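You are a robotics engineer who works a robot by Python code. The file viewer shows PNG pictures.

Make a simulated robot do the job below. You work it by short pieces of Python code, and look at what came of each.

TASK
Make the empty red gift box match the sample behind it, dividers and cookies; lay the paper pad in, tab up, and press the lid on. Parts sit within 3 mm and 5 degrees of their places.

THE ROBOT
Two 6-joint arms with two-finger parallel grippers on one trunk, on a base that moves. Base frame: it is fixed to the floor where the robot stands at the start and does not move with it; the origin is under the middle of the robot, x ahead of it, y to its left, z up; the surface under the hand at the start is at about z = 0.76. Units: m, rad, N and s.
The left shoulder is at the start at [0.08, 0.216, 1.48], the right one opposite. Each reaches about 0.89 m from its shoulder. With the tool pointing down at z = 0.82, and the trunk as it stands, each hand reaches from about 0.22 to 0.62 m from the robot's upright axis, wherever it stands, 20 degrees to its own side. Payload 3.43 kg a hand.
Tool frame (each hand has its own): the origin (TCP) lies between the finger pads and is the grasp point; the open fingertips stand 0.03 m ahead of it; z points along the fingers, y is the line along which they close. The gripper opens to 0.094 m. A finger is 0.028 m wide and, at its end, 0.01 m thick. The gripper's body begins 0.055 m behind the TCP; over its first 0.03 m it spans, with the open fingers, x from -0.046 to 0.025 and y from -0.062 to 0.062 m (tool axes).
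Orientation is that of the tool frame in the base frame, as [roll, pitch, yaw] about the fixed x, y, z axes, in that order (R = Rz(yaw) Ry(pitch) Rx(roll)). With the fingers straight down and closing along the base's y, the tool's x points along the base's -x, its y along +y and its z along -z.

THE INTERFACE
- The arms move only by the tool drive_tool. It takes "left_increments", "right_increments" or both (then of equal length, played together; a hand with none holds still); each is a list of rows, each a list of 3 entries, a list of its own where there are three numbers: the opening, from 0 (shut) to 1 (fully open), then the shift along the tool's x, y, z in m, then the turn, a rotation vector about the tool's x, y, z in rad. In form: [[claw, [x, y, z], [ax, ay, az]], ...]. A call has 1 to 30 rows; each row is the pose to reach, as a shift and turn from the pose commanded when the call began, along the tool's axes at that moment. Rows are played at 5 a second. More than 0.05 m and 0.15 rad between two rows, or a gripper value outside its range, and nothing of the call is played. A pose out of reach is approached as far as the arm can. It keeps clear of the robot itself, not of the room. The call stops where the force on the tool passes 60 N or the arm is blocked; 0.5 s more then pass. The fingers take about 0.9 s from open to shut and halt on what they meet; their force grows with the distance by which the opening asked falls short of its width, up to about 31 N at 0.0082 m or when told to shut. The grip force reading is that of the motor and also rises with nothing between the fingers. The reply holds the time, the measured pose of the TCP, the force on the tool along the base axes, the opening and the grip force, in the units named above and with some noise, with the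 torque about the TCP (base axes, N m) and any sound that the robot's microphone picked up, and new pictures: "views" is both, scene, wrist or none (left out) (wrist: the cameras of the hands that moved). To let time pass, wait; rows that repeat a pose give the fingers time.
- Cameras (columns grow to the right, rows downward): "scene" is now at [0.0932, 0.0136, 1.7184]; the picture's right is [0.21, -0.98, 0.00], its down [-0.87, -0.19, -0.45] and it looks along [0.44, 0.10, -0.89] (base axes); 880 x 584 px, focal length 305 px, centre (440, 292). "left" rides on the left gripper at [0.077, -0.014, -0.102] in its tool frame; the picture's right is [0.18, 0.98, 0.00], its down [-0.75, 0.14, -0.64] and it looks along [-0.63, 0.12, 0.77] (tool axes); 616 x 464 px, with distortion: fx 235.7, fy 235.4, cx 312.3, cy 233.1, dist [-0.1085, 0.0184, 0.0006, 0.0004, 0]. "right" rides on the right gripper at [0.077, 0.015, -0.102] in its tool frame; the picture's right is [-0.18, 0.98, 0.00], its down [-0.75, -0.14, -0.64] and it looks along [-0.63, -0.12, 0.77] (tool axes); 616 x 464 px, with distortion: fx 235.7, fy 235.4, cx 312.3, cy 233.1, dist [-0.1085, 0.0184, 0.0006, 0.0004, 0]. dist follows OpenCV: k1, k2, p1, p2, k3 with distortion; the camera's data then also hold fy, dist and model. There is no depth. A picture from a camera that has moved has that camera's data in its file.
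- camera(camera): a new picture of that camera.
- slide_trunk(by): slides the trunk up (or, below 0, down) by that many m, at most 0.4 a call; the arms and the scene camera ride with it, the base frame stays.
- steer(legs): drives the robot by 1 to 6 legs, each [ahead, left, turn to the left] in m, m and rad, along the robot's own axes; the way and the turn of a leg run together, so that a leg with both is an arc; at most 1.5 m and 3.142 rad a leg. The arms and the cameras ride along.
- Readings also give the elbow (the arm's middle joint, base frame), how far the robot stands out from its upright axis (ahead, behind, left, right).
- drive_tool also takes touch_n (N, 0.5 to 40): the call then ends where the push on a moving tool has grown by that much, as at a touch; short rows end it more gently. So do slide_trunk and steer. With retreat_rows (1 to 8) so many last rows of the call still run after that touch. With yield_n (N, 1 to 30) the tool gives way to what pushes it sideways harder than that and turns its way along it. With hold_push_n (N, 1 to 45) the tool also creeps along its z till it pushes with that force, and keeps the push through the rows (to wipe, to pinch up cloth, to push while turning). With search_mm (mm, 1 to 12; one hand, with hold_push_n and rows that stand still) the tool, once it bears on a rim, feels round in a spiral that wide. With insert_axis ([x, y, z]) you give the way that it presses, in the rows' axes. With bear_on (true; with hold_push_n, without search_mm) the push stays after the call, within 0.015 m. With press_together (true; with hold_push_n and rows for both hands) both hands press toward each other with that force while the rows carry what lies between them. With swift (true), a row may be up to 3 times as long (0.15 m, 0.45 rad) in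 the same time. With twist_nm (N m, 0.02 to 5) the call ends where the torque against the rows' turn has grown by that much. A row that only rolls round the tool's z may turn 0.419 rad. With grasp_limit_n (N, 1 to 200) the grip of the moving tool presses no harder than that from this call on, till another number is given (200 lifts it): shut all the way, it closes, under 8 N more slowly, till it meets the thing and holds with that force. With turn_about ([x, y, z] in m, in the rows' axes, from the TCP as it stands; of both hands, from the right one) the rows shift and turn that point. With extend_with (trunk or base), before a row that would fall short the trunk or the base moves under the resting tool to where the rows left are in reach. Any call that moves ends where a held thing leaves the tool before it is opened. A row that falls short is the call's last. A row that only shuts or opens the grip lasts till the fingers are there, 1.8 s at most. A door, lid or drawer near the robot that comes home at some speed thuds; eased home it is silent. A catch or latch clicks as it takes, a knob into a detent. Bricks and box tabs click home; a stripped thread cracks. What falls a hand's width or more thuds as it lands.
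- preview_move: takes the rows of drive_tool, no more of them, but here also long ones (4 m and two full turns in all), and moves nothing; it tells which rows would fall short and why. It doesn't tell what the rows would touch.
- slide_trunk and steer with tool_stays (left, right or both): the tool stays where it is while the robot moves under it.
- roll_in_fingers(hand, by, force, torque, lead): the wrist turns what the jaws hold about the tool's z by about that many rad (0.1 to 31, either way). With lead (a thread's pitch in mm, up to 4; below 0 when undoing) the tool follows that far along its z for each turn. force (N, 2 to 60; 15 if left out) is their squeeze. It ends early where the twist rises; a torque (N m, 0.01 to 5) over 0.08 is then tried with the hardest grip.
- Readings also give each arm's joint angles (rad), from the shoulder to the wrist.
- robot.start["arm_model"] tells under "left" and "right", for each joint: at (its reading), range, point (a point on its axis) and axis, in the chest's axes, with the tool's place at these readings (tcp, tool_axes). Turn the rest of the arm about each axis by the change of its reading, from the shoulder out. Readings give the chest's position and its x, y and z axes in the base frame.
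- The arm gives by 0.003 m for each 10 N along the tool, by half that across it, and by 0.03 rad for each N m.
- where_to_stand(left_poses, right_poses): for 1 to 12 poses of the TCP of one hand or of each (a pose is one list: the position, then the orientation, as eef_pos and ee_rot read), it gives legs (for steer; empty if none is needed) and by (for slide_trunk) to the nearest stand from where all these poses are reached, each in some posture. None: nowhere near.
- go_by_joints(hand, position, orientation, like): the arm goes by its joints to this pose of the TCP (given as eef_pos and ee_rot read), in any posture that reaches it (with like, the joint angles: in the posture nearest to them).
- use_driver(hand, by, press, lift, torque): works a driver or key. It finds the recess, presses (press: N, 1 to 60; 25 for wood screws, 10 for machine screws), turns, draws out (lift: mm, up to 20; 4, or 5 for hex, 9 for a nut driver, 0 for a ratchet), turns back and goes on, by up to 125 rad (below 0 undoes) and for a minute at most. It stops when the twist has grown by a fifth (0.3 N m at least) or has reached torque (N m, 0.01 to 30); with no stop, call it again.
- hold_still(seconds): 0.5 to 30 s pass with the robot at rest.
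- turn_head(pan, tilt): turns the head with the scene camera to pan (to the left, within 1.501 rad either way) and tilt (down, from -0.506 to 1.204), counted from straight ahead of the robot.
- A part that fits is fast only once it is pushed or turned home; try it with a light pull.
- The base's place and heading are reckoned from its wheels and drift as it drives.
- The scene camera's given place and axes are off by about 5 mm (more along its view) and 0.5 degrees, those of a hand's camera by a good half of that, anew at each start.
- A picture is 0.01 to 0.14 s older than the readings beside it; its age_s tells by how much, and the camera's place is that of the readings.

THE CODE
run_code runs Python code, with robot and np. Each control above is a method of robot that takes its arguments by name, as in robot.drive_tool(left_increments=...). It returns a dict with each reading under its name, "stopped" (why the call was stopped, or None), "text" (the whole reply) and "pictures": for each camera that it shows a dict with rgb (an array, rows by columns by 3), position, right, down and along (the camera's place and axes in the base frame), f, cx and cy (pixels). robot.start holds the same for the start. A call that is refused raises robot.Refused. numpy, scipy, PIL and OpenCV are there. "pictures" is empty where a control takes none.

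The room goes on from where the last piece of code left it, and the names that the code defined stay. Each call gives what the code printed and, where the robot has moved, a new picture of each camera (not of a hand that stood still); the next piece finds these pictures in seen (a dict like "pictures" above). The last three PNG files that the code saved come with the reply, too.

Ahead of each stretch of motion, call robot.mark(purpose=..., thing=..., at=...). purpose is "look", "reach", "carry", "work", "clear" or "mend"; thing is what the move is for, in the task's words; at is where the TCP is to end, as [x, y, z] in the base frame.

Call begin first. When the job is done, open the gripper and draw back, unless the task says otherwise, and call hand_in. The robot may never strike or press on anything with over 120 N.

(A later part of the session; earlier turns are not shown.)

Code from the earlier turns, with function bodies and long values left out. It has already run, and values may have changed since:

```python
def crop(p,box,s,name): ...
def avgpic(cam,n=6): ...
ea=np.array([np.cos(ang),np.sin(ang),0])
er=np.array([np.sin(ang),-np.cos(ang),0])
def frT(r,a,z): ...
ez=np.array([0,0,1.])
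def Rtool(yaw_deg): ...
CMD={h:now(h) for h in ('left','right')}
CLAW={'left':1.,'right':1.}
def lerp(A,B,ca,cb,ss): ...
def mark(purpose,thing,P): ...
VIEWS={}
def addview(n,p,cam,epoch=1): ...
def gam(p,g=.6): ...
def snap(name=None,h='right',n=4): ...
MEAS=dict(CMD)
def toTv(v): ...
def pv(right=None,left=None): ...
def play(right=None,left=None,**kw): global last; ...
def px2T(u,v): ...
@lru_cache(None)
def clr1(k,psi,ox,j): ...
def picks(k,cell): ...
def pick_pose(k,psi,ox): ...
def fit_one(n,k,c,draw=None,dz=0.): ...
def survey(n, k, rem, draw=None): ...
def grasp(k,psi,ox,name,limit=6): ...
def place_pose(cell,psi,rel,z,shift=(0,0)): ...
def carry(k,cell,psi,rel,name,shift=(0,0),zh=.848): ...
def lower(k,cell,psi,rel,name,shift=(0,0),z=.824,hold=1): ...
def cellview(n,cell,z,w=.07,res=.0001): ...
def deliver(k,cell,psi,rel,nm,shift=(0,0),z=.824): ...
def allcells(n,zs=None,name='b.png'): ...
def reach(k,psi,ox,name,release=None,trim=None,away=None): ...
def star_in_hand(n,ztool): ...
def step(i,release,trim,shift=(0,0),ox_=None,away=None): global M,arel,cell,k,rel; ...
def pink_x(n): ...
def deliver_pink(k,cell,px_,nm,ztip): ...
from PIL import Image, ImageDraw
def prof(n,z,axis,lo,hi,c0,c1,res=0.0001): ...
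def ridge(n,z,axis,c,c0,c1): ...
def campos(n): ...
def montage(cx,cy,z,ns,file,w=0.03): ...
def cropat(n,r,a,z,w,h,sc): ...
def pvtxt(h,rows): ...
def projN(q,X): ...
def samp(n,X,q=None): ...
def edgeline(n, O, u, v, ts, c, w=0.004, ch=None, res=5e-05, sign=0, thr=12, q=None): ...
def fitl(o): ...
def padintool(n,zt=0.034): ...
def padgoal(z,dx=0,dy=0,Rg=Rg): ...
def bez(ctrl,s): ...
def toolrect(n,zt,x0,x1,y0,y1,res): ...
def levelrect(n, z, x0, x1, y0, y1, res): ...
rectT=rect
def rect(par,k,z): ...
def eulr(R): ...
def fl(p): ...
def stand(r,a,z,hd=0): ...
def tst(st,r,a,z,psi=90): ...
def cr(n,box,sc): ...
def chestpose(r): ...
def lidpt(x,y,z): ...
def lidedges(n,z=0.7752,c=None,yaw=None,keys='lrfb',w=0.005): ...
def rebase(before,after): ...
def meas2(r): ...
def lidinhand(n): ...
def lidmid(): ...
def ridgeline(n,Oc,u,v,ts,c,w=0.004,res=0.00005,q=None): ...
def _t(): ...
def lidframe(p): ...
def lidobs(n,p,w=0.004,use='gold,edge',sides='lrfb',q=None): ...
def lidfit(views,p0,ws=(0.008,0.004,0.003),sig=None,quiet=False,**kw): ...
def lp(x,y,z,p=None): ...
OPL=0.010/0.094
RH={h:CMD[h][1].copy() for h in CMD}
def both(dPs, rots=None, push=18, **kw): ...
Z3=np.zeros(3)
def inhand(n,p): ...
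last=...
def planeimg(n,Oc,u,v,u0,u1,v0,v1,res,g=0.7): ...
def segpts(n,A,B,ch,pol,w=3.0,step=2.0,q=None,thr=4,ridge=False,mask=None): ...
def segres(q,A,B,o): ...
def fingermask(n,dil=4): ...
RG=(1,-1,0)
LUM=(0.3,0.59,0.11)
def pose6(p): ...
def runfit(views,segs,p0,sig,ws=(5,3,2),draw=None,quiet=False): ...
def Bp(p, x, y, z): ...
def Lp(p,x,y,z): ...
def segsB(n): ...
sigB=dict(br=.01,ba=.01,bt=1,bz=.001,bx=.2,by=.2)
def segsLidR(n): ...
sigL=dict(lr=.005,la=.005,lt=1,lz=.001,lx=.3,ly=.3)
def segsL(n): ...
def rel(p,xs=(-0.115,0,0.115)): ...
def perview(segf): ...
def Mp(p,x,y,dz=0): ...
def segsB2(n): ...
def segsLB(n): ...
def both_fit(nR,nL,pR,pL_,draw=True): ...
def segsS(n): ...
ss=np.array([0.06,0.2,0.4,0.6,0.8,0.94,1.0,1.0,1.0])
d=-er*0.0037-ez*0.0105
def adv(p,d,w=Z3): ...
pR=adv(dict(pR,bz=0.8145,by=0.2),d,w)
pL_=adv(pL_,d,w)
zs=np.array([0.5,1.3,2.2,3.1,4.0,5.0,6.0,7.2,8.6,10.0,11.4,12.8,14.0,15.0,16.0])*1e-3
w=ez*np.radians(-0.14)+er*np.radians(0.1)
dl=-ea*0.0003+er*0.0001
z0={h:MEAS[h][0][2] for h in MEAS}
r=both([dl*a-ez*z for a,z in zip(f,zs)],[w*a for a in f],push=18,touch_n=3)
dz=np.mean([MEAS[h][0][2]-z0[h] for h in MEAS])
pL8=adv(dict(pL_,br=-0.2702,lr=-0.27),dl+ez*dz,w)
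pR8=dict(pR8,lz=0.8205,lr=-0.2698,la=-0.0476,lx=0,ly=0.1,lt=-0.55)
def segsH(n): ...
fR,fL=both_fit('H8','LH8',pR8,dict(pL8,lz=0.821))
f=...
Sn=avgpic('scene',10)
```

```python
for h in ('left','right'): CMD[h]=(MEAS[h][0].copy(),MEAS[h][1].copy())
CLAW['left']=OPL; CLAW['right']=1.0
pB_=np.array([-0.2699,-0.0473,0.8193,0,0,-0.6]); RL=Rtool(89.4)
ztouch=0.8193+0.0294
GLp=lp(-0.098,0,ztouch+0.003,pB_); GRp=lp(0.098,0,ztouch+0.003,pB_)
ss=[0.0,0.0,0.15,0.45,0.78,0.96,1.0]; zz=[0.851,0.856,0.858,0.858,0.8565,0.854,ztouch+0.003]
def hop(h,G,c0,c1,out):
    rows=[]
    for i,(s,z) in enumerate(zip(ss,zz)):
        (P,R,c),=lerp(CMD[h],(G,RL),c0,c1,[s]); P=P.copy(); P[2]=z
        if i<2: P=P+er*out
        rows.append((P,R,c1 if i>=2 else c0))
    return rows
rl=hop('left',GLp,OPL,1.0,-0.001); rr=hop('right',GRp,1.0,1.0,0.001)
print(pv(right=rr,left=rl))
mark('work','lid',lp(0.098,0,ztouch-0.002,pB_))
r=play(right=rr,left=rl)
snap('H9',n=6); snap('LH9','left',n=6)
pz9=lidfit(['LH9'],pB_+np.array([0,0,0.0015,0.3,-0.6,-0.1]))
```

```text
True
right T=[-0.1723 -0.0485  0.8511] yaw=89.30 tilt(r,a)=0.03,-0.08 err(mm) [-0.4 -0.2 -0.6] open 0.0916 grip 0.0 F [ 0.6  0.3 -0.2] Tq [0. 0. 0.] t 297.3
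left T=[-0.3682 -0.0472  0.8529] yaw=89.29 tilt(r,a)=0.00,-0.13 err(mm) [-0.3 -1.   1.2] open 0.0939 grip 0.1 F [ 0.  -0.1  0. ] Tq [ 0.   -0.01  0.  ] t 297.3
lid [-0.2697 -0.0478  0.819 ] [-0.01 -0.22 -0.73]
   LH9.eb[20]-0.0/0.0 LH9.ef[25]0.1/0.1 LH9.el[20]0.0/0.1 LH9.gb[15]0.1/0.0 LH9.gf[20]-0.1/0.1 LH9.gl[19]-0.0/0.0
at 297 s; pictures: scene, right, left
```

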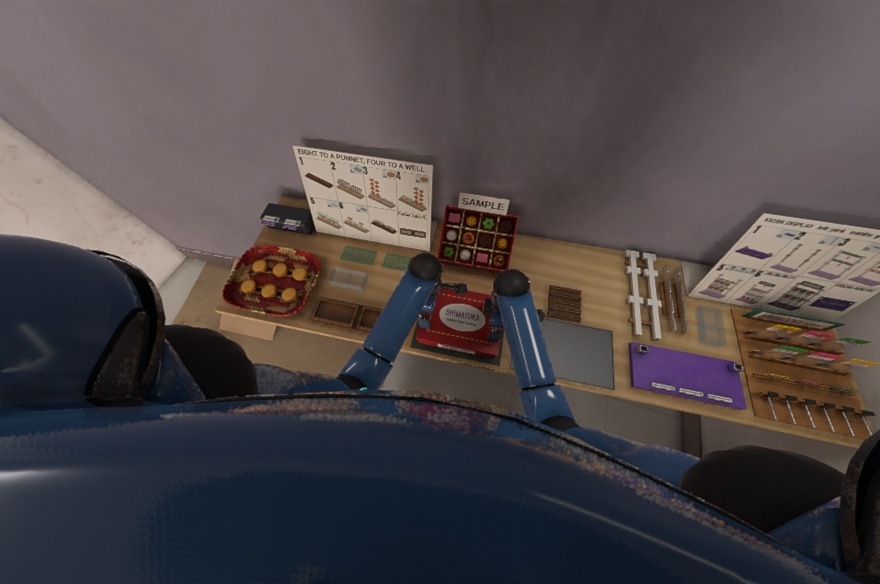

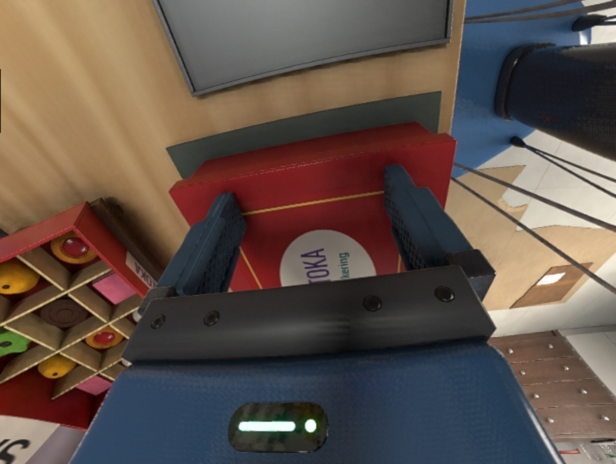

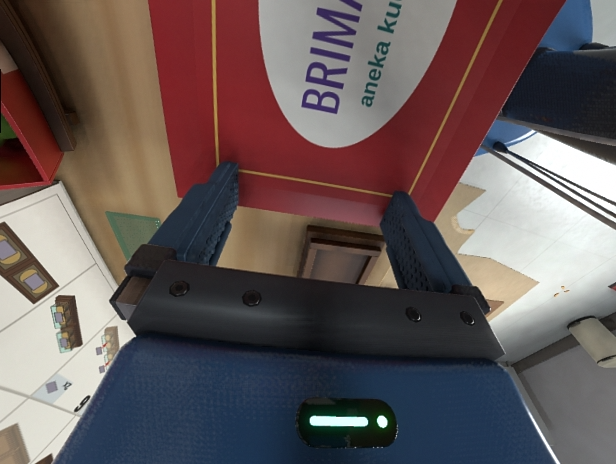

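```python
def segsH2(n):
    S=segsH(n)
    S['vf']=(lambda p:(Bp(p,p['L'],-p['W'],-p['H']+.004),Bp(p,p['L'],-p['W'],-0.028)),RG,0,dict(step=1))
    S['vb']=(lambda p:(Bp(p,p['L'],p['W'],-p['H']+.004),Bp(p,p['L'],p['W'],-0.028)),RG,0,dict(step=1))
    S['lvb']=(lambda p:(Lp(p,p['lL'],p['lW'],-p['lH']+.003),Lp(p,p['lL'],p['lW'],-.003)),RG,0,dict(step=1))
    S['mf']=(lambda p:(Mp(p,p['mL']-.003,-p['mW']),Mp(p,p['mL']-.02,-p['mW'])),LUM,0,{})
    return S
pR9=dict(pR8,br=-0.2697,ba=-0.0475,lr=-0.2697,la=-0.0475,lz=0.819,bz=0.8138,by=0,ly=0)
sg=dict(sigB,**dict(sigL,lz=0.004))
f9=runfit(['H9'],segsH2,pR9,sg,ws=(4,3,2)); print('before',rel(f9))
zb={h:MEAS[h][0][2] for h in MEAS}
inc=lambda d:[[1.0,[0.,0.,float(x)],[0.,0.,0.]] for x in d]
r=robot.drive_tool(left_increments=inc([0.002,0.003]+[0.003]*8),right_increments=inc([0.0008,0.0012]+[0.0012]*8),hold_push_n=12); last=r
meas2(r); print(r['text'])
print({h:round((MEAS[h][0][2]-zb[h])*1000,1) for h in MEAS})
snap('H10',n=6); snap('LH10','left',n=6)
f10=runfit(['H10'],segsH2,dict(pR9,lz=0.8175),sg,ws=(4,3,2),draw=('H10',(150,70,490,270),4,'a.png')); print('after',rel(f10))
pz10=lidfit(['LH10'],pz9)
```

```text
H9.bot[102]-0.04/0.06 H9.vf[13]0.01/0.06 H9.vb[14]0.01/0.03 H9.mr[134]0.03/0.08 H9.mf[11]0.01/0.06 H9.mb[10]-0.01/0.03 H9.ltf[11]-0.01/0.17 H9.ltb[14]-0.10/0.04 H9.gr[67]-0.14/0.06 H9.gb[14]0.05/0.01 H9.lbf[11]0.09/0.06 H9.lvb[8]0.22/0.44
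br=-0.2692(0.0001) ba=-0.0472(0.0001) bt=-0.5418(0.0526) bz=0.8144(0.0003) bx=-0.0708(0.1085) by=0.1391(0.1402) lr=-0.2689(0.0000) la=-0.0472(0.0001) lt=-0.2021(0.1182) lz=0.8194(0.0002) lx=-0.7271(0.2967) ly=0.4999(0.1371)
before ([array([-114.87,   -0.82,   -8.42]), array([ 0.13, -0.14, -9.42]), array([115.12,   0.54, -10.43])], np.float64(0.34), np.float64(-0.73), np.float64(0.5))
left T=[-0.3682 -0.0473  0.8473] yaw=89.28 tilt(r,a)=-0.02,0.02 F [-1.   0.7 11.4] Fm [-1.2 -0.6 12.1] Tq [-0.07  0.01  0.  ] open 0.0934
right T=[-0.1723 -0.0476  0.8474] yaw=89.30 tilt(r,a)=-0.00,0.03 F [ 1.2  0.6 14.2] Fm [ 2.   1.1 11.7] Tq [-0.22 -0.04  0.02] open 0.0936
span 0.1958 t 299.6 stopped None
{'heard': 'snap'}
time: 299.6
left_eef_pos: [0.691, 0.3588, 0.8465]
left_ee_rot: [-3.141, -0.001, -1.959]
left_wrist_force: [1.0, 0.7, 11.4]
left_mean force: [-0.16, 1.34, 12.12]
left_ft_torque: [0.03, 0.06, 0.0]
left_opening: 0.0934
left_gripper_force: 0.1
left_joint angles: [-0.274, 0.024, 0.0, 1.669, 0.0, -1.695, 1.831]
left_elbow: [0.4416, 0.5506, 1.0491]
right_eef_pos: [0.6188, 0.1772, 0.8473]
right_ee_rot: [-3.141, 0.0, -1.959]
right_wrist_force: [0.1, -1.3, 14.2]
right_mean force: [0.26, -2.26, 11.67]
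right_ft_torque: [0.04, 0.22, 0.02]
right_opening: 0.0936
right_gripper_force: 0.1
right_joint angles: [-0.374, 0.056, 0.0, 1.632, 0.0, -1.689, -1.185]
right_elbow: [0.3011, 0.1798, 1.05]
left joints allow a turn about the tool's z of: [4.712, -1.047]
right joints allow a turn about the tool's z of: [4.189, -1.745]
trunk travel left (down, up): [-0.742, 0.098]
robot x, y, heading: [0.2502, 0.4079, -0.375]
stands out: [0.493, 0.386, 0.348, 0.378]
chest position: [0.2458, 0.4088, 1.4112]
chest axes: [[0.9305, -0.3662, 0.0017], [0.3662, 0.9305, 0.0001], [-0.0016, 0.0005, 1.0]]
head pan, tilt: [0.213, 1.107]
heard: snap
{'left': np.float64(-5.6), 'right': np.float64(-3.7)}
H10.bot[104]-0.03/0.06 H10.vf[13]-0.02/0.03 H10.vb[14]-0.00/0.06 H10.mr[137]0.02/0.07 H10.mf[12]-0.00/0.06 H10.mb[10]0.01/0.07 H10.ltf[11]0.06/0.16 H10.ltb[13]-0.11/0.09 H10.gr[69]-0.13/0.08 H10.gb[15]0.05/0.01 H10.lbf[11]0.11/0.05 H10.lvb[8]0.15/0.34
br=-0.2696(0.0001) ba=-0.0470(0.0001) bt=-0.5468(0.0562) bz=0.8146(0.0003) bx=-0.2161(0.1147) by=0.0076(0.1277) lr=-0.2688(0.0000) la=-0.0472(0.0001) lt=-0.1866(0.1166) lz=0.8186(0.0002) lx=-0.8240(0.2875) ly=0.5227(0.1284)
after ([array([-114.37,   -1.04,   -9.36]), array([  0.62,  -0.31, -10.41]), array([115.62,   0.41, -11.46])], np.float64(0.36), np.float64(-0.82), np.float64(0.52))
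lid [-0.2696 -0.0474  0.8177] [-0.02 -0.22 -0.73]
   LH10.eb[19]-0.0/0.0 LH10.ef[24]0.1/0.1 LH10.el[20]0.0/0.1 LH10.gb[15]0.1/0.0 LH10.gf[19]-0.1/0.1 LH10.gl[19]-0.0/0.0
at 300 s; pictures: scene, right, left, a.png
```

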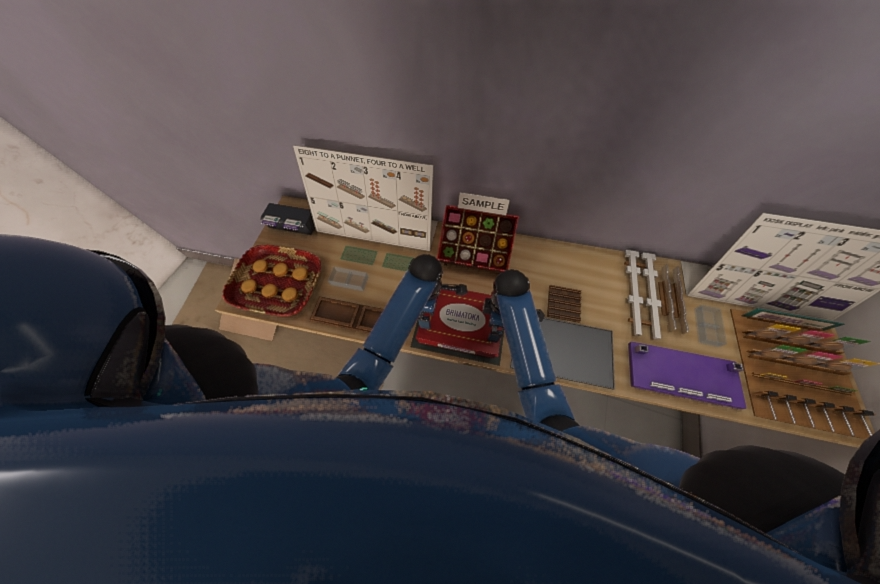

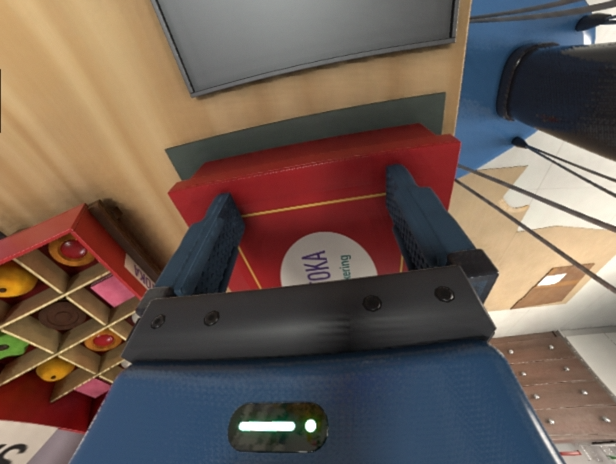

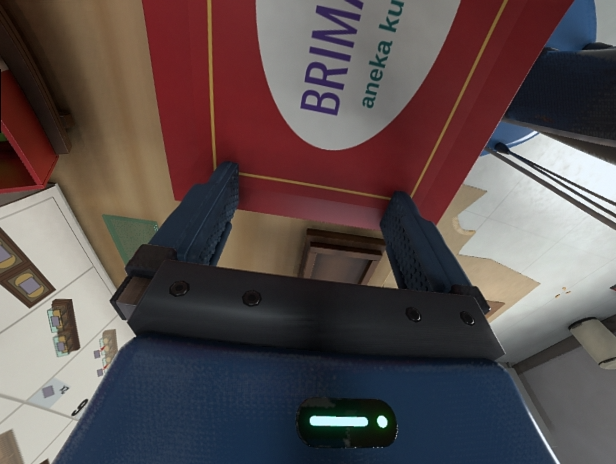

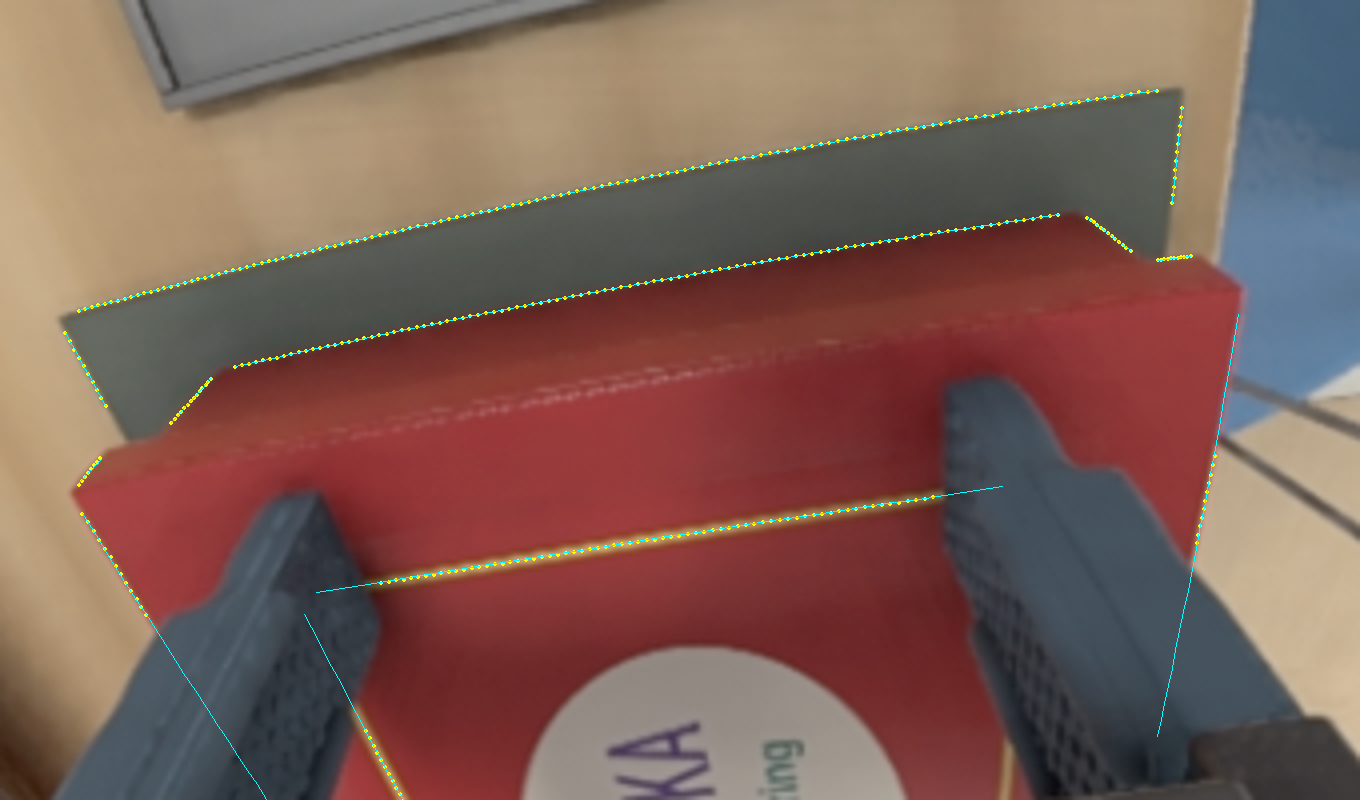

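```python
for h in ('left','right'): CMD[h]=(MEAS[h][0].copy(),RL.copy())
pB_=np.array([-0.2694,-0.0473,0.8177,0,0,-0.6])
xo=0.118+0.0138+0.004
prof_=[(0.098,0.853),(0.101,0.859),(0.113,0.861),(0.128,0.861),(xo+0.001,0.857),(xo+0.001,0.848),(xo,0.841),(xo,0.8385)]
rl=[(lp(-x,0,z,pB_),RL,1.0) for x,z in prof_]; rr=[(lp(x,0,z,pB_),RL,1.0) for x,z in prof_]
print(pv(right=rr,left=rl))
mark('work','lid',lp(0.1318,0,0.8385,pB_))
r=play(right=rr,left=rl)
snap('H11',n=6); snap('LH11','left',n=6)
f11=runfit(['H11'],segsH,dict(pR9,lz=0.818),sg,ws=(4,3,2),draw=('H11',(150,100,490,290),4,'a.png')); print(rel(f11))
pz11=lidfit(['LH11'],pz10)
for h in ('left','right'):
    P,R=MEAS[h][:2]; c,Rl=lidframe(pB_)
    print(h,[np.round(Rl.T@(P+R@np.array([0.0138 if h=='left' else -0.0138,s*0.052,0.0294])-c)*1000,1) for s in (-1,1)])
```

```text
True
right T=[-0.1343 -0.0489  0.833 ] yaw=89.27 tilt(r,a)=-0.03,-0.02 err(mm) [-0.7 -0.2 -5.5] open 0.0942 grip 0.0 F [ 0.2  0.3 -0.6] Tq [ 0.    0.   -0.04] t 301.5
left T=[-0.4047 -0.0458  0.8334] yaw=89.27 tilt(r,a)=-0.00,-0.22 err(mm) [ 0.5  0.  -5.1] open 0.0937 grip 0.1 F [ 0.7  0.6 -0.6] Tq [-0.01 -0.   -0.02] t 301.5
H11.bot[71]-0.05/0.07 H11.vf[7]-0.02/0.07 H11.mr[130]0.03/0.09 H11.mf[14]0.01/0.06 H11.mb[9]0.01/0.03 H11.lvf[9]-0.03/0.14 H11.gr[77]-0.01/0.05 H11.gb[3]-0.01/0.00 H11.lbf[4]-0.01/0.06
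br=-0.2699(0.0002) ba=-0.0473(0.0001) bt=-0.6114(0.0891) bz=0.8145(0.0004) bx=0.1206(0.1304) by=0.0071(0.1741) lr=-0.2685(0.0001) la=-0.0474(0.0002) lt=-0.3618(0.2072) lz=0.8181(0.0005) lx=-0.1571(0.2492) ly=-0.1258(0.3267)
([array([-113.58,   -0.63,  -11.02]), array([  1.42,  -0.13, -10.76]), array([116.42,   0.37, -10.51])], np.float64(0.25), np.float64(-0.16), np.float64(-0.13))
lid [-0.2693 -0.0475  0.8178] [ 0.11 -0.38 -0.72]
   LH11.eb[12]-0.1/0.1 LH11.ef[19]0.0/0.1 LH11.el[35]0.0/0.0 LH11.gb[7]0.2/0.0 LH11.gf[12]-0.1/0.1 LH11.gl[23]-0.0/0.0
left [array([-121.4,   51.9,  -13.9]), array([-121.6,  -52.1,  -13.5])]
right [array([121.4,  51.8, -14.1]), array([121.2, -52.2, -14.1])]
at 302 s; pictures: scene, right, left, a.png
```

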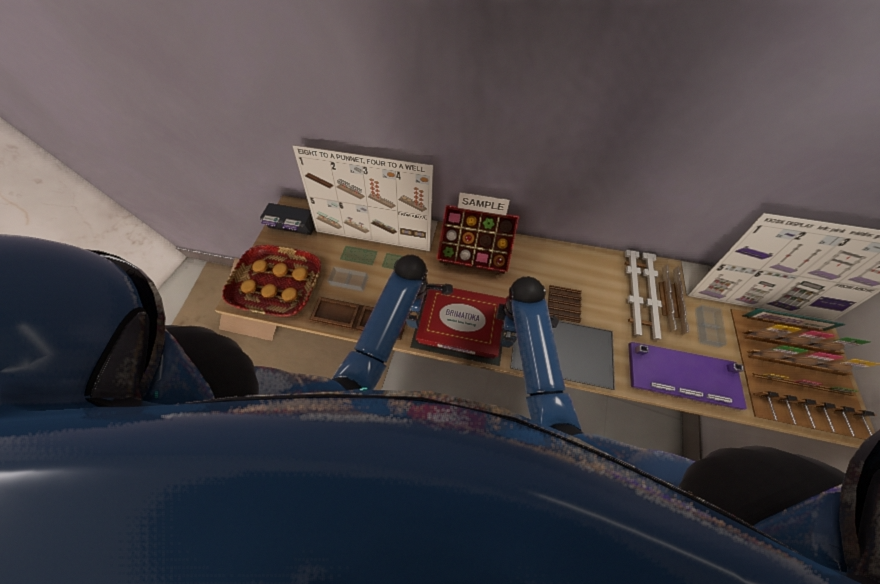

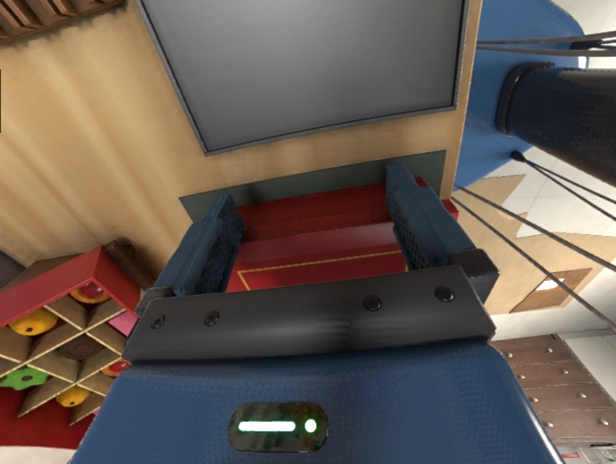

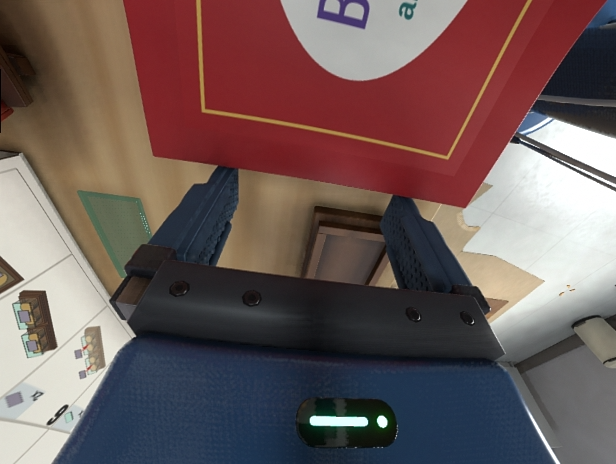

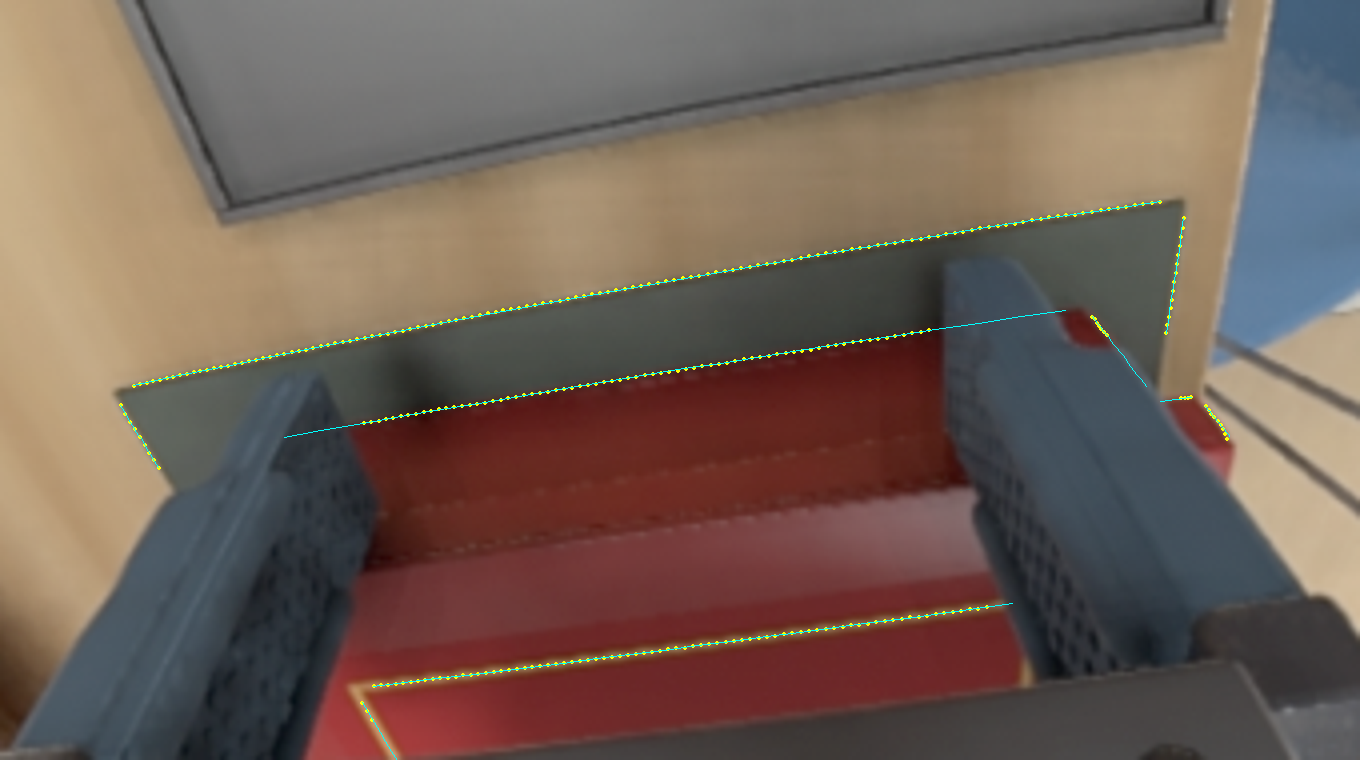

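```python
RH={h:RL.copy() for h in CMD}; OPS={'left':1.0,'right':1.0}; MID=[-0.1318,0.0,0.025]
zb={h:MEAS[h][0][2] for h in MEAS}
zs=[0]*6+[0.0008,0.002,0.003,0.0035]+[0.0035]*4
r=both([ez*z for z in zs],push=12)
print({h:round((MEAS[h][0][2]-zb[h])*1000,1) for h in MEAS})
snap('H12',n=8); snap('LH12','left',n=6)
def segsPull(n):
    S=segsH(n)
    for k in ('bot','vf','vb'):
        f,ch,pol,kw=S[k]; S[k]=((lambda p,f=f: f(dict(p,bz=p['bz']+p['up']))),ch,pol,kw)
    return S
for n in ('H11','H12'):
    f12=runfit([n],segsPull,dict(pR9,lz=0.818+(0.002 if n=='H12' else 0),up=0.0),dict(sg,up=0.004),ws=(4,3,2),draw=(n,(150,100,490,290),4,'a.png')); print(n,'box lifted off the mat by',round(f12['up']*1000,2),'lid top over rim',round((Lp(f12,0.115,0,0)[2]-Bp(f12,0.115,0,0)[2]-f12['up'])*1000,2))
pz12=lidfit(['LH12'],pz11+np.array([0,0,0.002,0,0,0]))
```

```text
left T=[-0.4018 -0.0463  0.8356] yaw=89.42 tilt(r,a)=-0.55,-0.23 F [-11.9   0.4  -2. ] Fm [-11.9   0.2  -2. ] Tq [-0.03  0.21 -0.04] open 0.0936
right T=[-0.1374 -0.0506  0.8357] yaw=89.40 tilt(r,a)=0.72,-0.20 F [12.  -0.4 -3.1] Fm [11.7 -0.  -2. ] Tq [ 0.02 -0.23  0.07] open 0.0942
span 0.2645 t 304.5 stopped None
{'left': np.float64(2.2), 'right': np.float64(2.7)}
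H11.bot[71]0.01/0.07 H11.vf[7]-0.00/0.08 H11.mr[130]-0.01/0.09 H11.mf[14]0.00/0.06 H11.mb[9]0.01/0.04 H11.lvf[9]-0.03/0.14 H11.gr[77]-0.01/0.05 H11.gb[3]-0.01/0.00 H11.lbf[4]-0.01/0.06
br=-0.2699(0.0002) ba=-0.0473(0.0001) bt=-0.6112(0.0885) bz=0.8144(0.0004) bx=0.1114(0.1297) by=-0.0469(0.1850) lr=-0.2685(0.0001) la=-0.0474(0.0002) lt=-0.3618(0.2072) lz=0.8181(0.0005) lx=-0.1571(0.2492) ly=-0.1258(0.3267) up=0.0002(0.0001)
H11 box lifted off the mat by 0.16 lid top over rim 3.75
H12.bot[72]0.00/0.22 H12.vf[10]-0.05/0.04 H12.mr[129]-0.02/0.07 H12.mf[14]0.02/0.15 H12.mb[9]-0.00/0.07 H12.lvf[9]-0.00/0.07 H12.gr[78]0.00/0.06 H12.gb[4]-0.00/0.01
br=-0.2703(0.0002) ba=-0.0494(0.0001) bt=-1.1301(0.0979) bz=0.8142(0.0004) bx=1.4208(0.1516) by=0.0829(0.1947) lr=-0.2690(0.0001) la=-0.0485(0.0002) lt=-0.5206(0.3076) lz=0.8206(0.0005) lx=-0.0880(0.2877) ly=-0.0807(0.3037) up=0.0022(0.0002)
H12 box lifted off the mat by 2.2 lid top over rim 4.57
lid [-0.2696 -0.0486  0.8194] [ 0.01 -0.65 -0.7 ]
   LH12.eb[12]-0.0/0.1 LH12.ef[19]0.1/0.1 LH12.el[35]0.0/0.1 LH12.gb[8]0.1/0.0 LH12.gf[13]-0.1/0.1 LH12.gl[23]-0.0/0.0
at 305 s; pictures: scene, a.png
```

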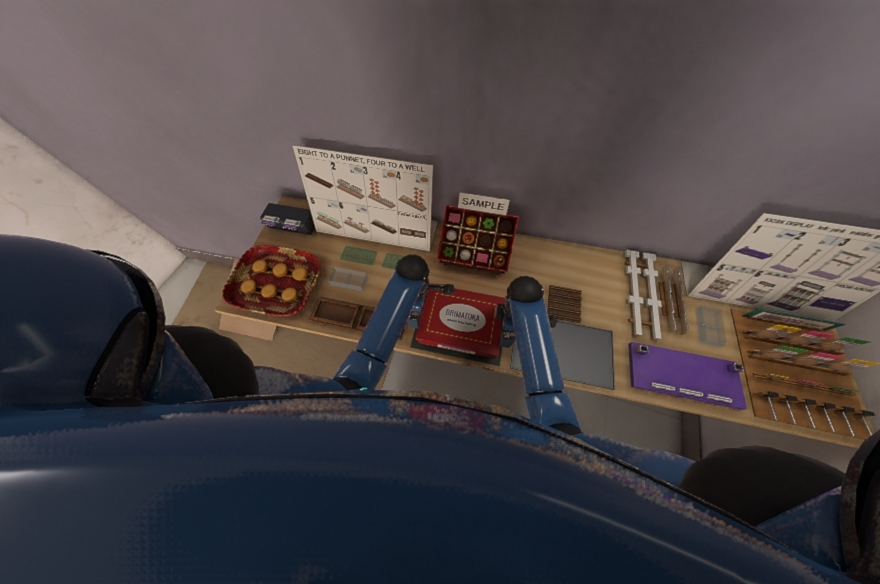

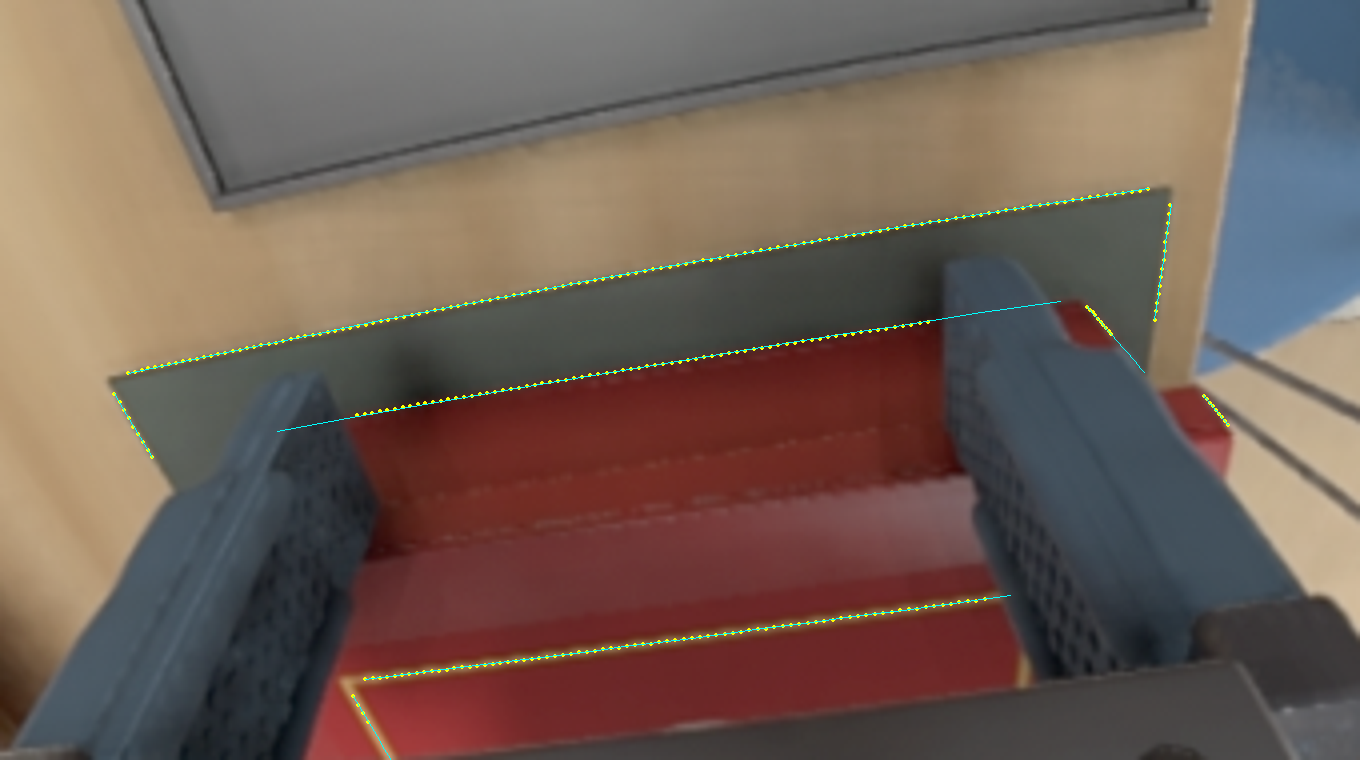

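```python
r=both([-ez*z for z in (0.0008,0.0018,0.0028,0.0036,0.004,0.004,0.004)],push=12)
for h in ('left','right'):
    sgn=-1 if h=='left' else 1
    CMD[h]=(MEAS[h][0]-sgn*er*0.0035,RL.copy()); CLAW[h]=1.0
P0={h:CMD[h][0].copy() for h in CMD}
prof_=[(0.0025,0,0),(0.006,0,0),(0.011,0,0.001),(0.018,0,0.008),(0.028,-0.002,0.025),(0.042,-0.005,0.047),(0.056,-0.008,0.066),(0.066,-0.01,0.078),(0.07,-0.011,0.082)]
rl=[(P0['left']-er*x+ea*y+ez*z,RL,1.0) for x,y,z in prof_]; rr=[(P0['right']+er*x+ea*y+ez*z,RL,1.0) for x,y,z in prof_]
ok=pv(right=rr,left=rl); print(ok)
mark('clear','lid',rr[-1][0])
r=play(right=rr,left=rl); print(r['text'])
snap('H13',n=8); snap('LH13','left',n=6); Sn=avgpic('scene',10); addview('SH13',Sn,'scene')
crop(gam(Sn,.75),(290,170,680,400),4,'b.png')
Image.fromarray(gam(VIEWS['H13'],.7)['rgb'].astype(np.uint8)).crop((160,120,500,300)).resize((1360,720),Image.BICUBIC).save('a.png')
```

```text
left T=[-0.4015 -0.0466  0.8346] yaw=89.38 tilt(r,a)=-0.41,-0.17 F [-12.3  -1.    3.2] Fm [-12.4  -0.8   3.9] Tq [-0.03  0.2   0.  ] open 0.0936
right T=[-0.137  -0.0509  0.8321] yaw=89.42 tilt(r,a)=0.59,-0.13 F [12.6 -1.2  1.6] Fm [12.2 -2.3  2.1] Tq [ 0.03 -0.19  0.05] open 0.0942
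span 0.2645 t 306.1 stopped None
True
right T=[-0.0698 -0.0594  0.9127] yaw=89.33 tilt(r,a)=-0.16,0.00 err(mm) [ 0.7  2.5 -1.4] open 0.0942 grip 0.0 F [-0.   0.1 -0.6] Tq [ 0.03  0.02 -0.01] t 308.2
left T=[-0.4685 -0.0573  0.9143] yaw=89.39 tilt(r,a)=0.25,-0.04 err(mm) [-0.6  0.3 -2.3] open 0.0937 grip 0.1 F [0.6 0.  0.8] Tq [-0.02 -0.04  0.02] t 308.2
time: 308.2
left_eef_pos: [0.7186, 0.4564, 0.9145]
left_ee_rot: [3.141, -0.004, -1.957]
left_wrist_force: [-0.2, -0.6, 0.8]
left_ft_torque: [-0.03, 0.03, 0.02]
left_opening: 0.0937
left_gripper_force: 0.1
left_joint angles: [0.009, -0.024, 0.0, 1.936, 0.005, -1.913, 1.552]
left_elbow: [0.429, 0.5684, 1.047]
right_eef_pos: [0.5696, 0.0871, 0.913]
right_ee_rot: [3.141, 0.002, -1.957]
right_wrist_force: [0.1, 0.0, -0.6]
right_ft_torque: [0.01, -0.04, -0.01]
right_opening: 0.0942
right_gripper_force: 0.0
right_joint angles: [-0.101, -0.028, 0.0, 1.937, 0.002, -1.909, -1.456]
right_elbow: [0.2687, 0.1702, 1.0514]
left joints allow a turn about the tool's z of: [4.538, -1.396]
right joints allow a turn about the tool's z of: [4.363, -1.396]
trunk travel left (down, up): [-0.742, 0.098]
robot x, y, heading: [0.2501, 0.4079, -0.375]
stands out: [0.482, 0.386, 0.348, 0.378]
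chest position: [0.2489, 0.407, 1.4109]
chest axes: [[0.9305, -0.3662, -0.0001], [0.3662, 0.9305, 0.0], [0.0001, -0.0001, 1.0]]
head pan, tilt: [0.213, 1.107]
at 308 s; pictures: scene, right, left, b.png, a.png
```

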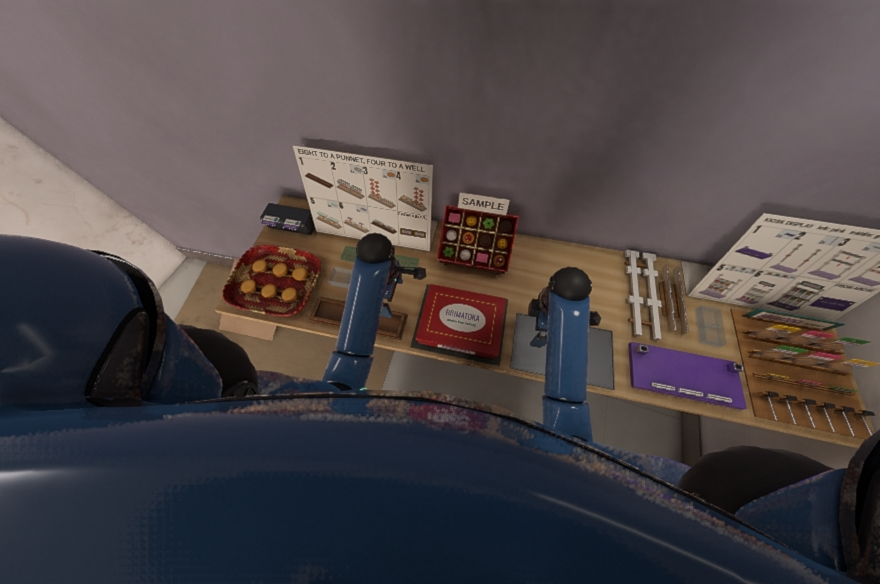

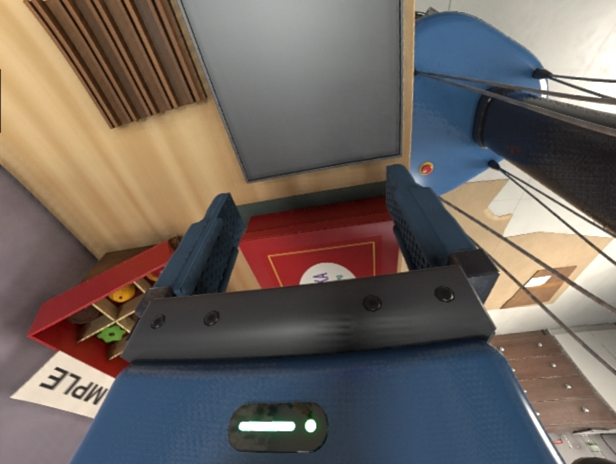

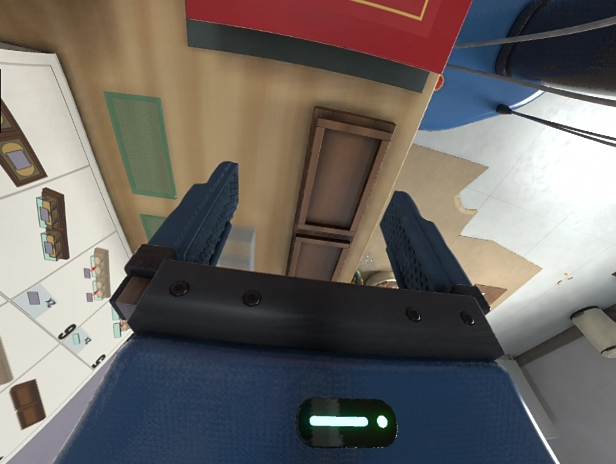

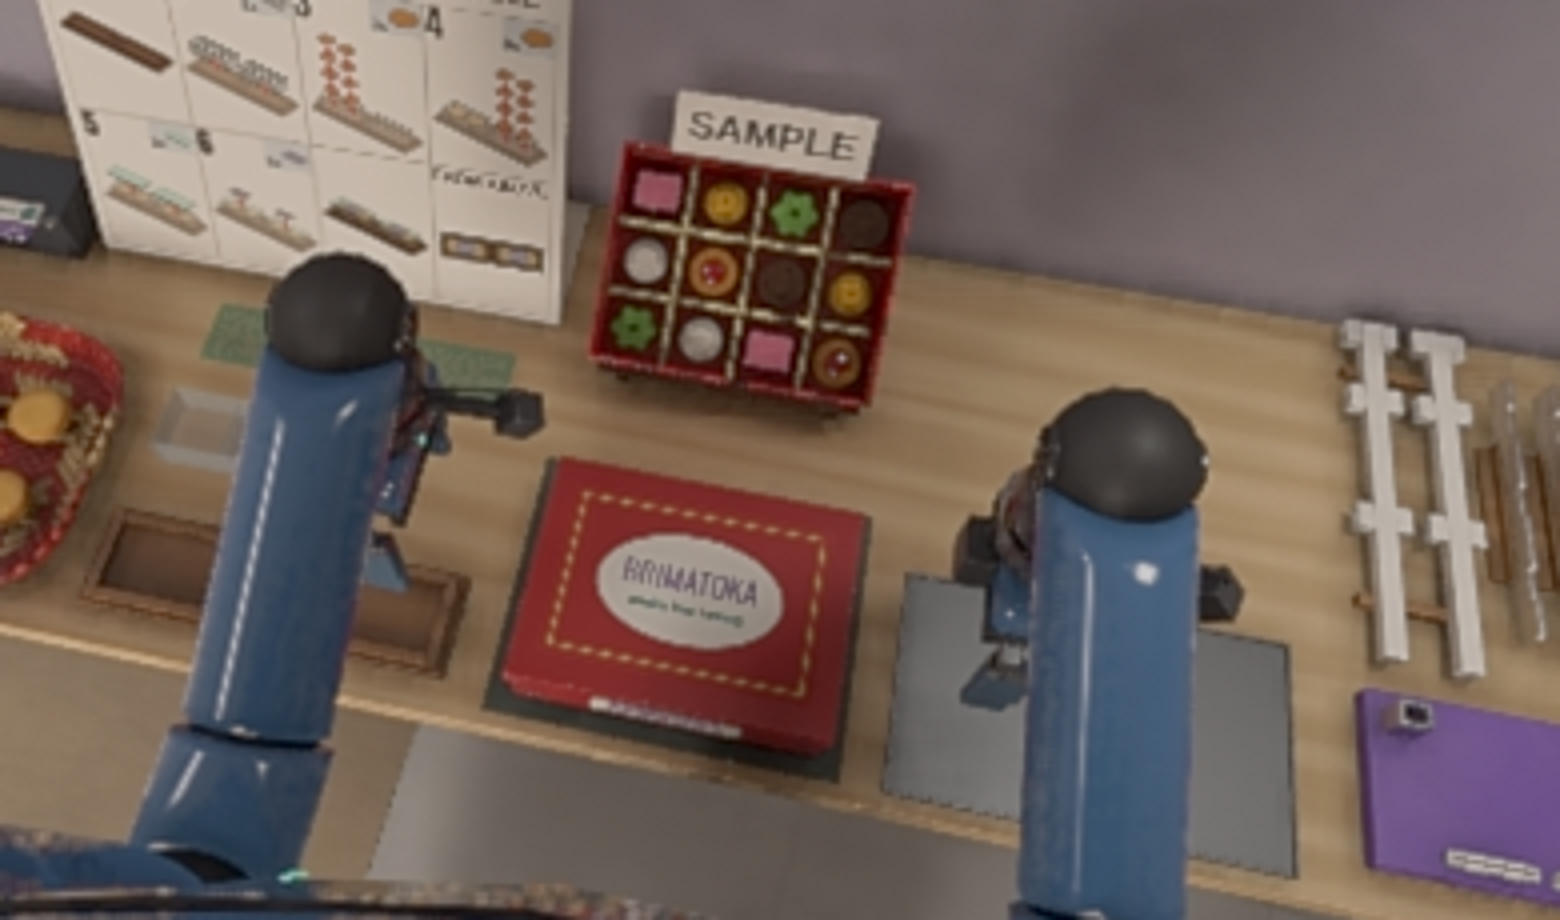

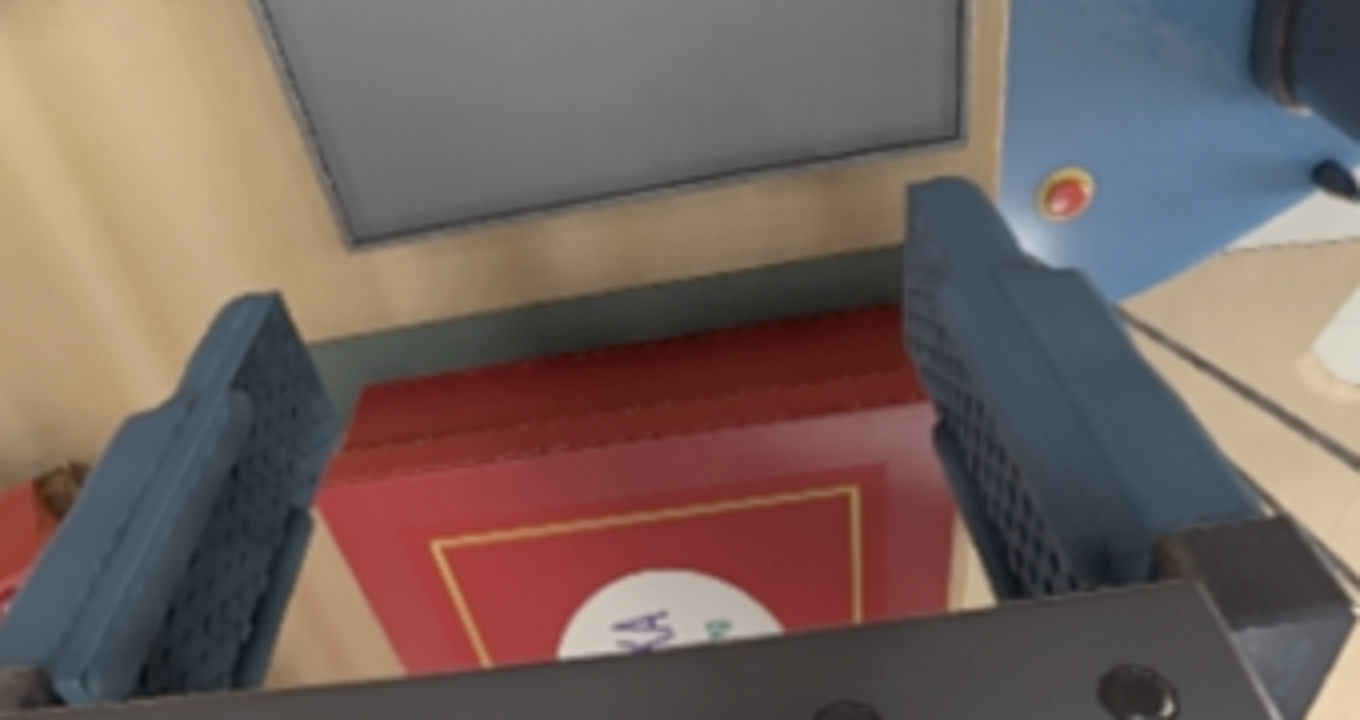

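```python
f13=runfit(['H13'],segsH,dict(pR9,lz=0.818,la=-0.0485,ba=-0.0485),dict(sg,mx=.002,my=.002,mt=.4),ws=(4,3,2)); print(rel(f13))
print('lid top over rim at the right end (mm)',round((Lp(f13,0.115,0,0)[2]-Bp(f13,0.115,0,0)[2])*1000,2))
pz13=lidfit(['LH13'],pz11+np.array([0,-0.001,0,0,0,0]))
a=rectT('S1',0.77,-1.05,0.95,-0.2,0.4,0.00135); b=rectT('SH13',0.77,-1.05,0.95,-0.2,0.4,0.00135)
Image.fromarray((255*(np.vstack([a,b])/255.)**.75).astype(np.uint8)).save('a.png')
```

```text
H13.bot[64]0.00/0.09 H13.vb[4]0.01/0.03 H13.mr[71]0.00/0.08 H13.ltb[15]-0.07/0.03 H13.gr[49]-0.01/0.08 H13.gb[10]0.09/0.05 H13.gf[10]-0.01/0.02
br=-0.2709(0.0007) ba=-0.0474(0.0005) bt=-0.6433(0.1664) bz=0.8138(0.0010) bx=-0.0102(0.1982) by=0.0052(0.1999) lr=-0.2695(0.0002) la=-0.0479(0.0002) lt=-0.3902(0.2081) lz=0.8178(0.0005) lx=-0.4088(0.2369) ly=0.1835(0.3090) mx=-0.0019(0.0002) my=0.0047(0.0020) mt=0.3469(0.1389)
([array([-113.57,   -1.05,  -10.09]), array([  1.43,  -0.54, -10.46]), array([116.43,  -0.03, -10.83])], np.float64(0.25), np.float64(-0.41), np.float64(0.18))
lid top over rim at the right end (mm) 3.58
lid [-0.2689 -0.0482  0.8182] [-0.48 -0.33 -0.78]
   LH13.eb[1]-0.0/0.0 LH13.ef[8]-0.0/0.0 LH13.gf[1]0.0/0.0 LH13.gl[4]-0.0/0.0
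at 308 s; pictures: a.png
```

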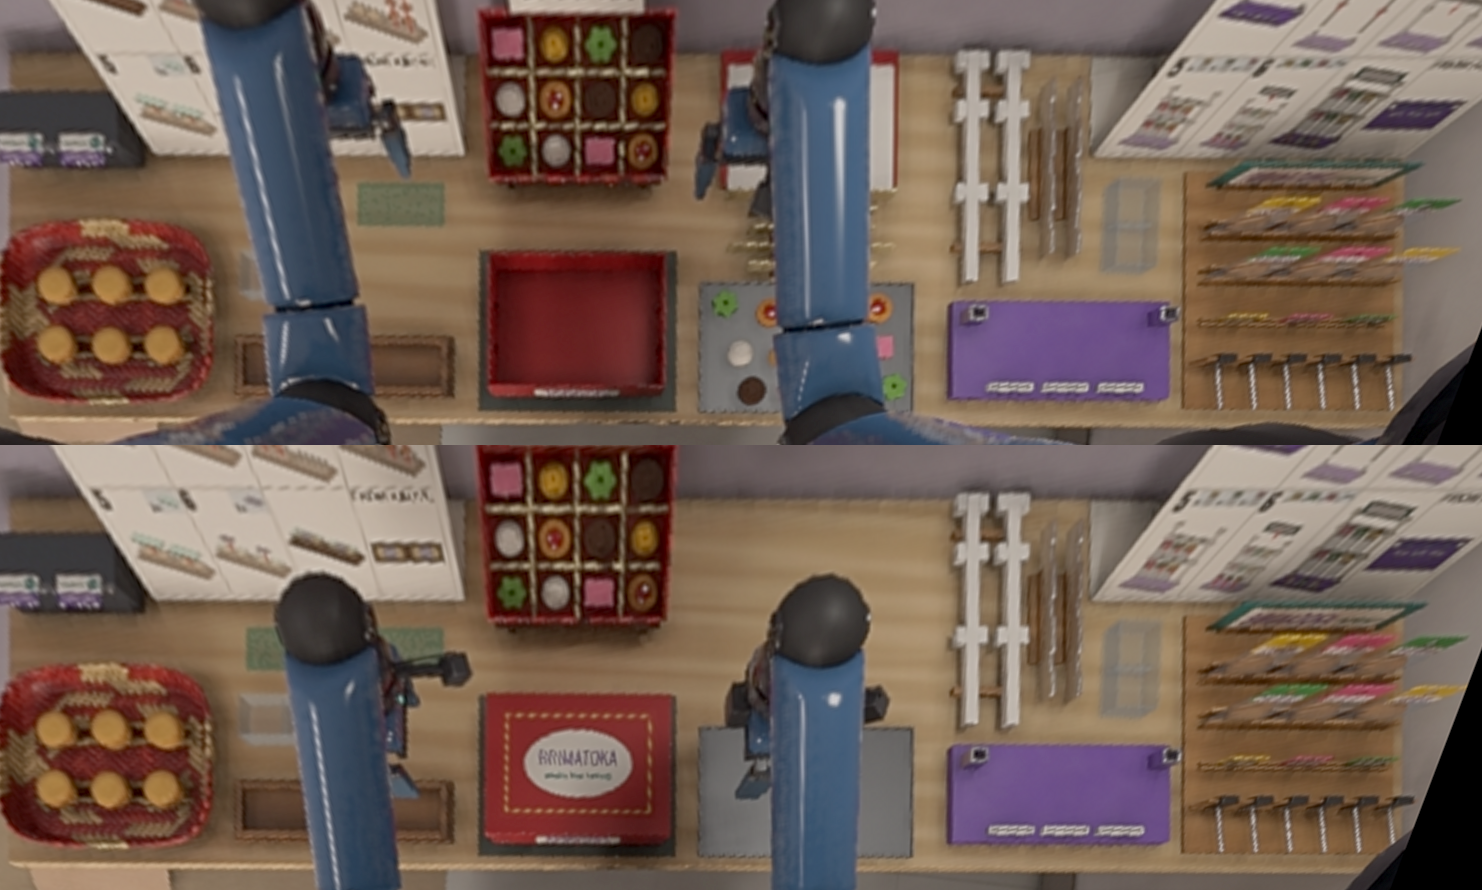

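Request:
hand_in()

```text
Handed in.
```

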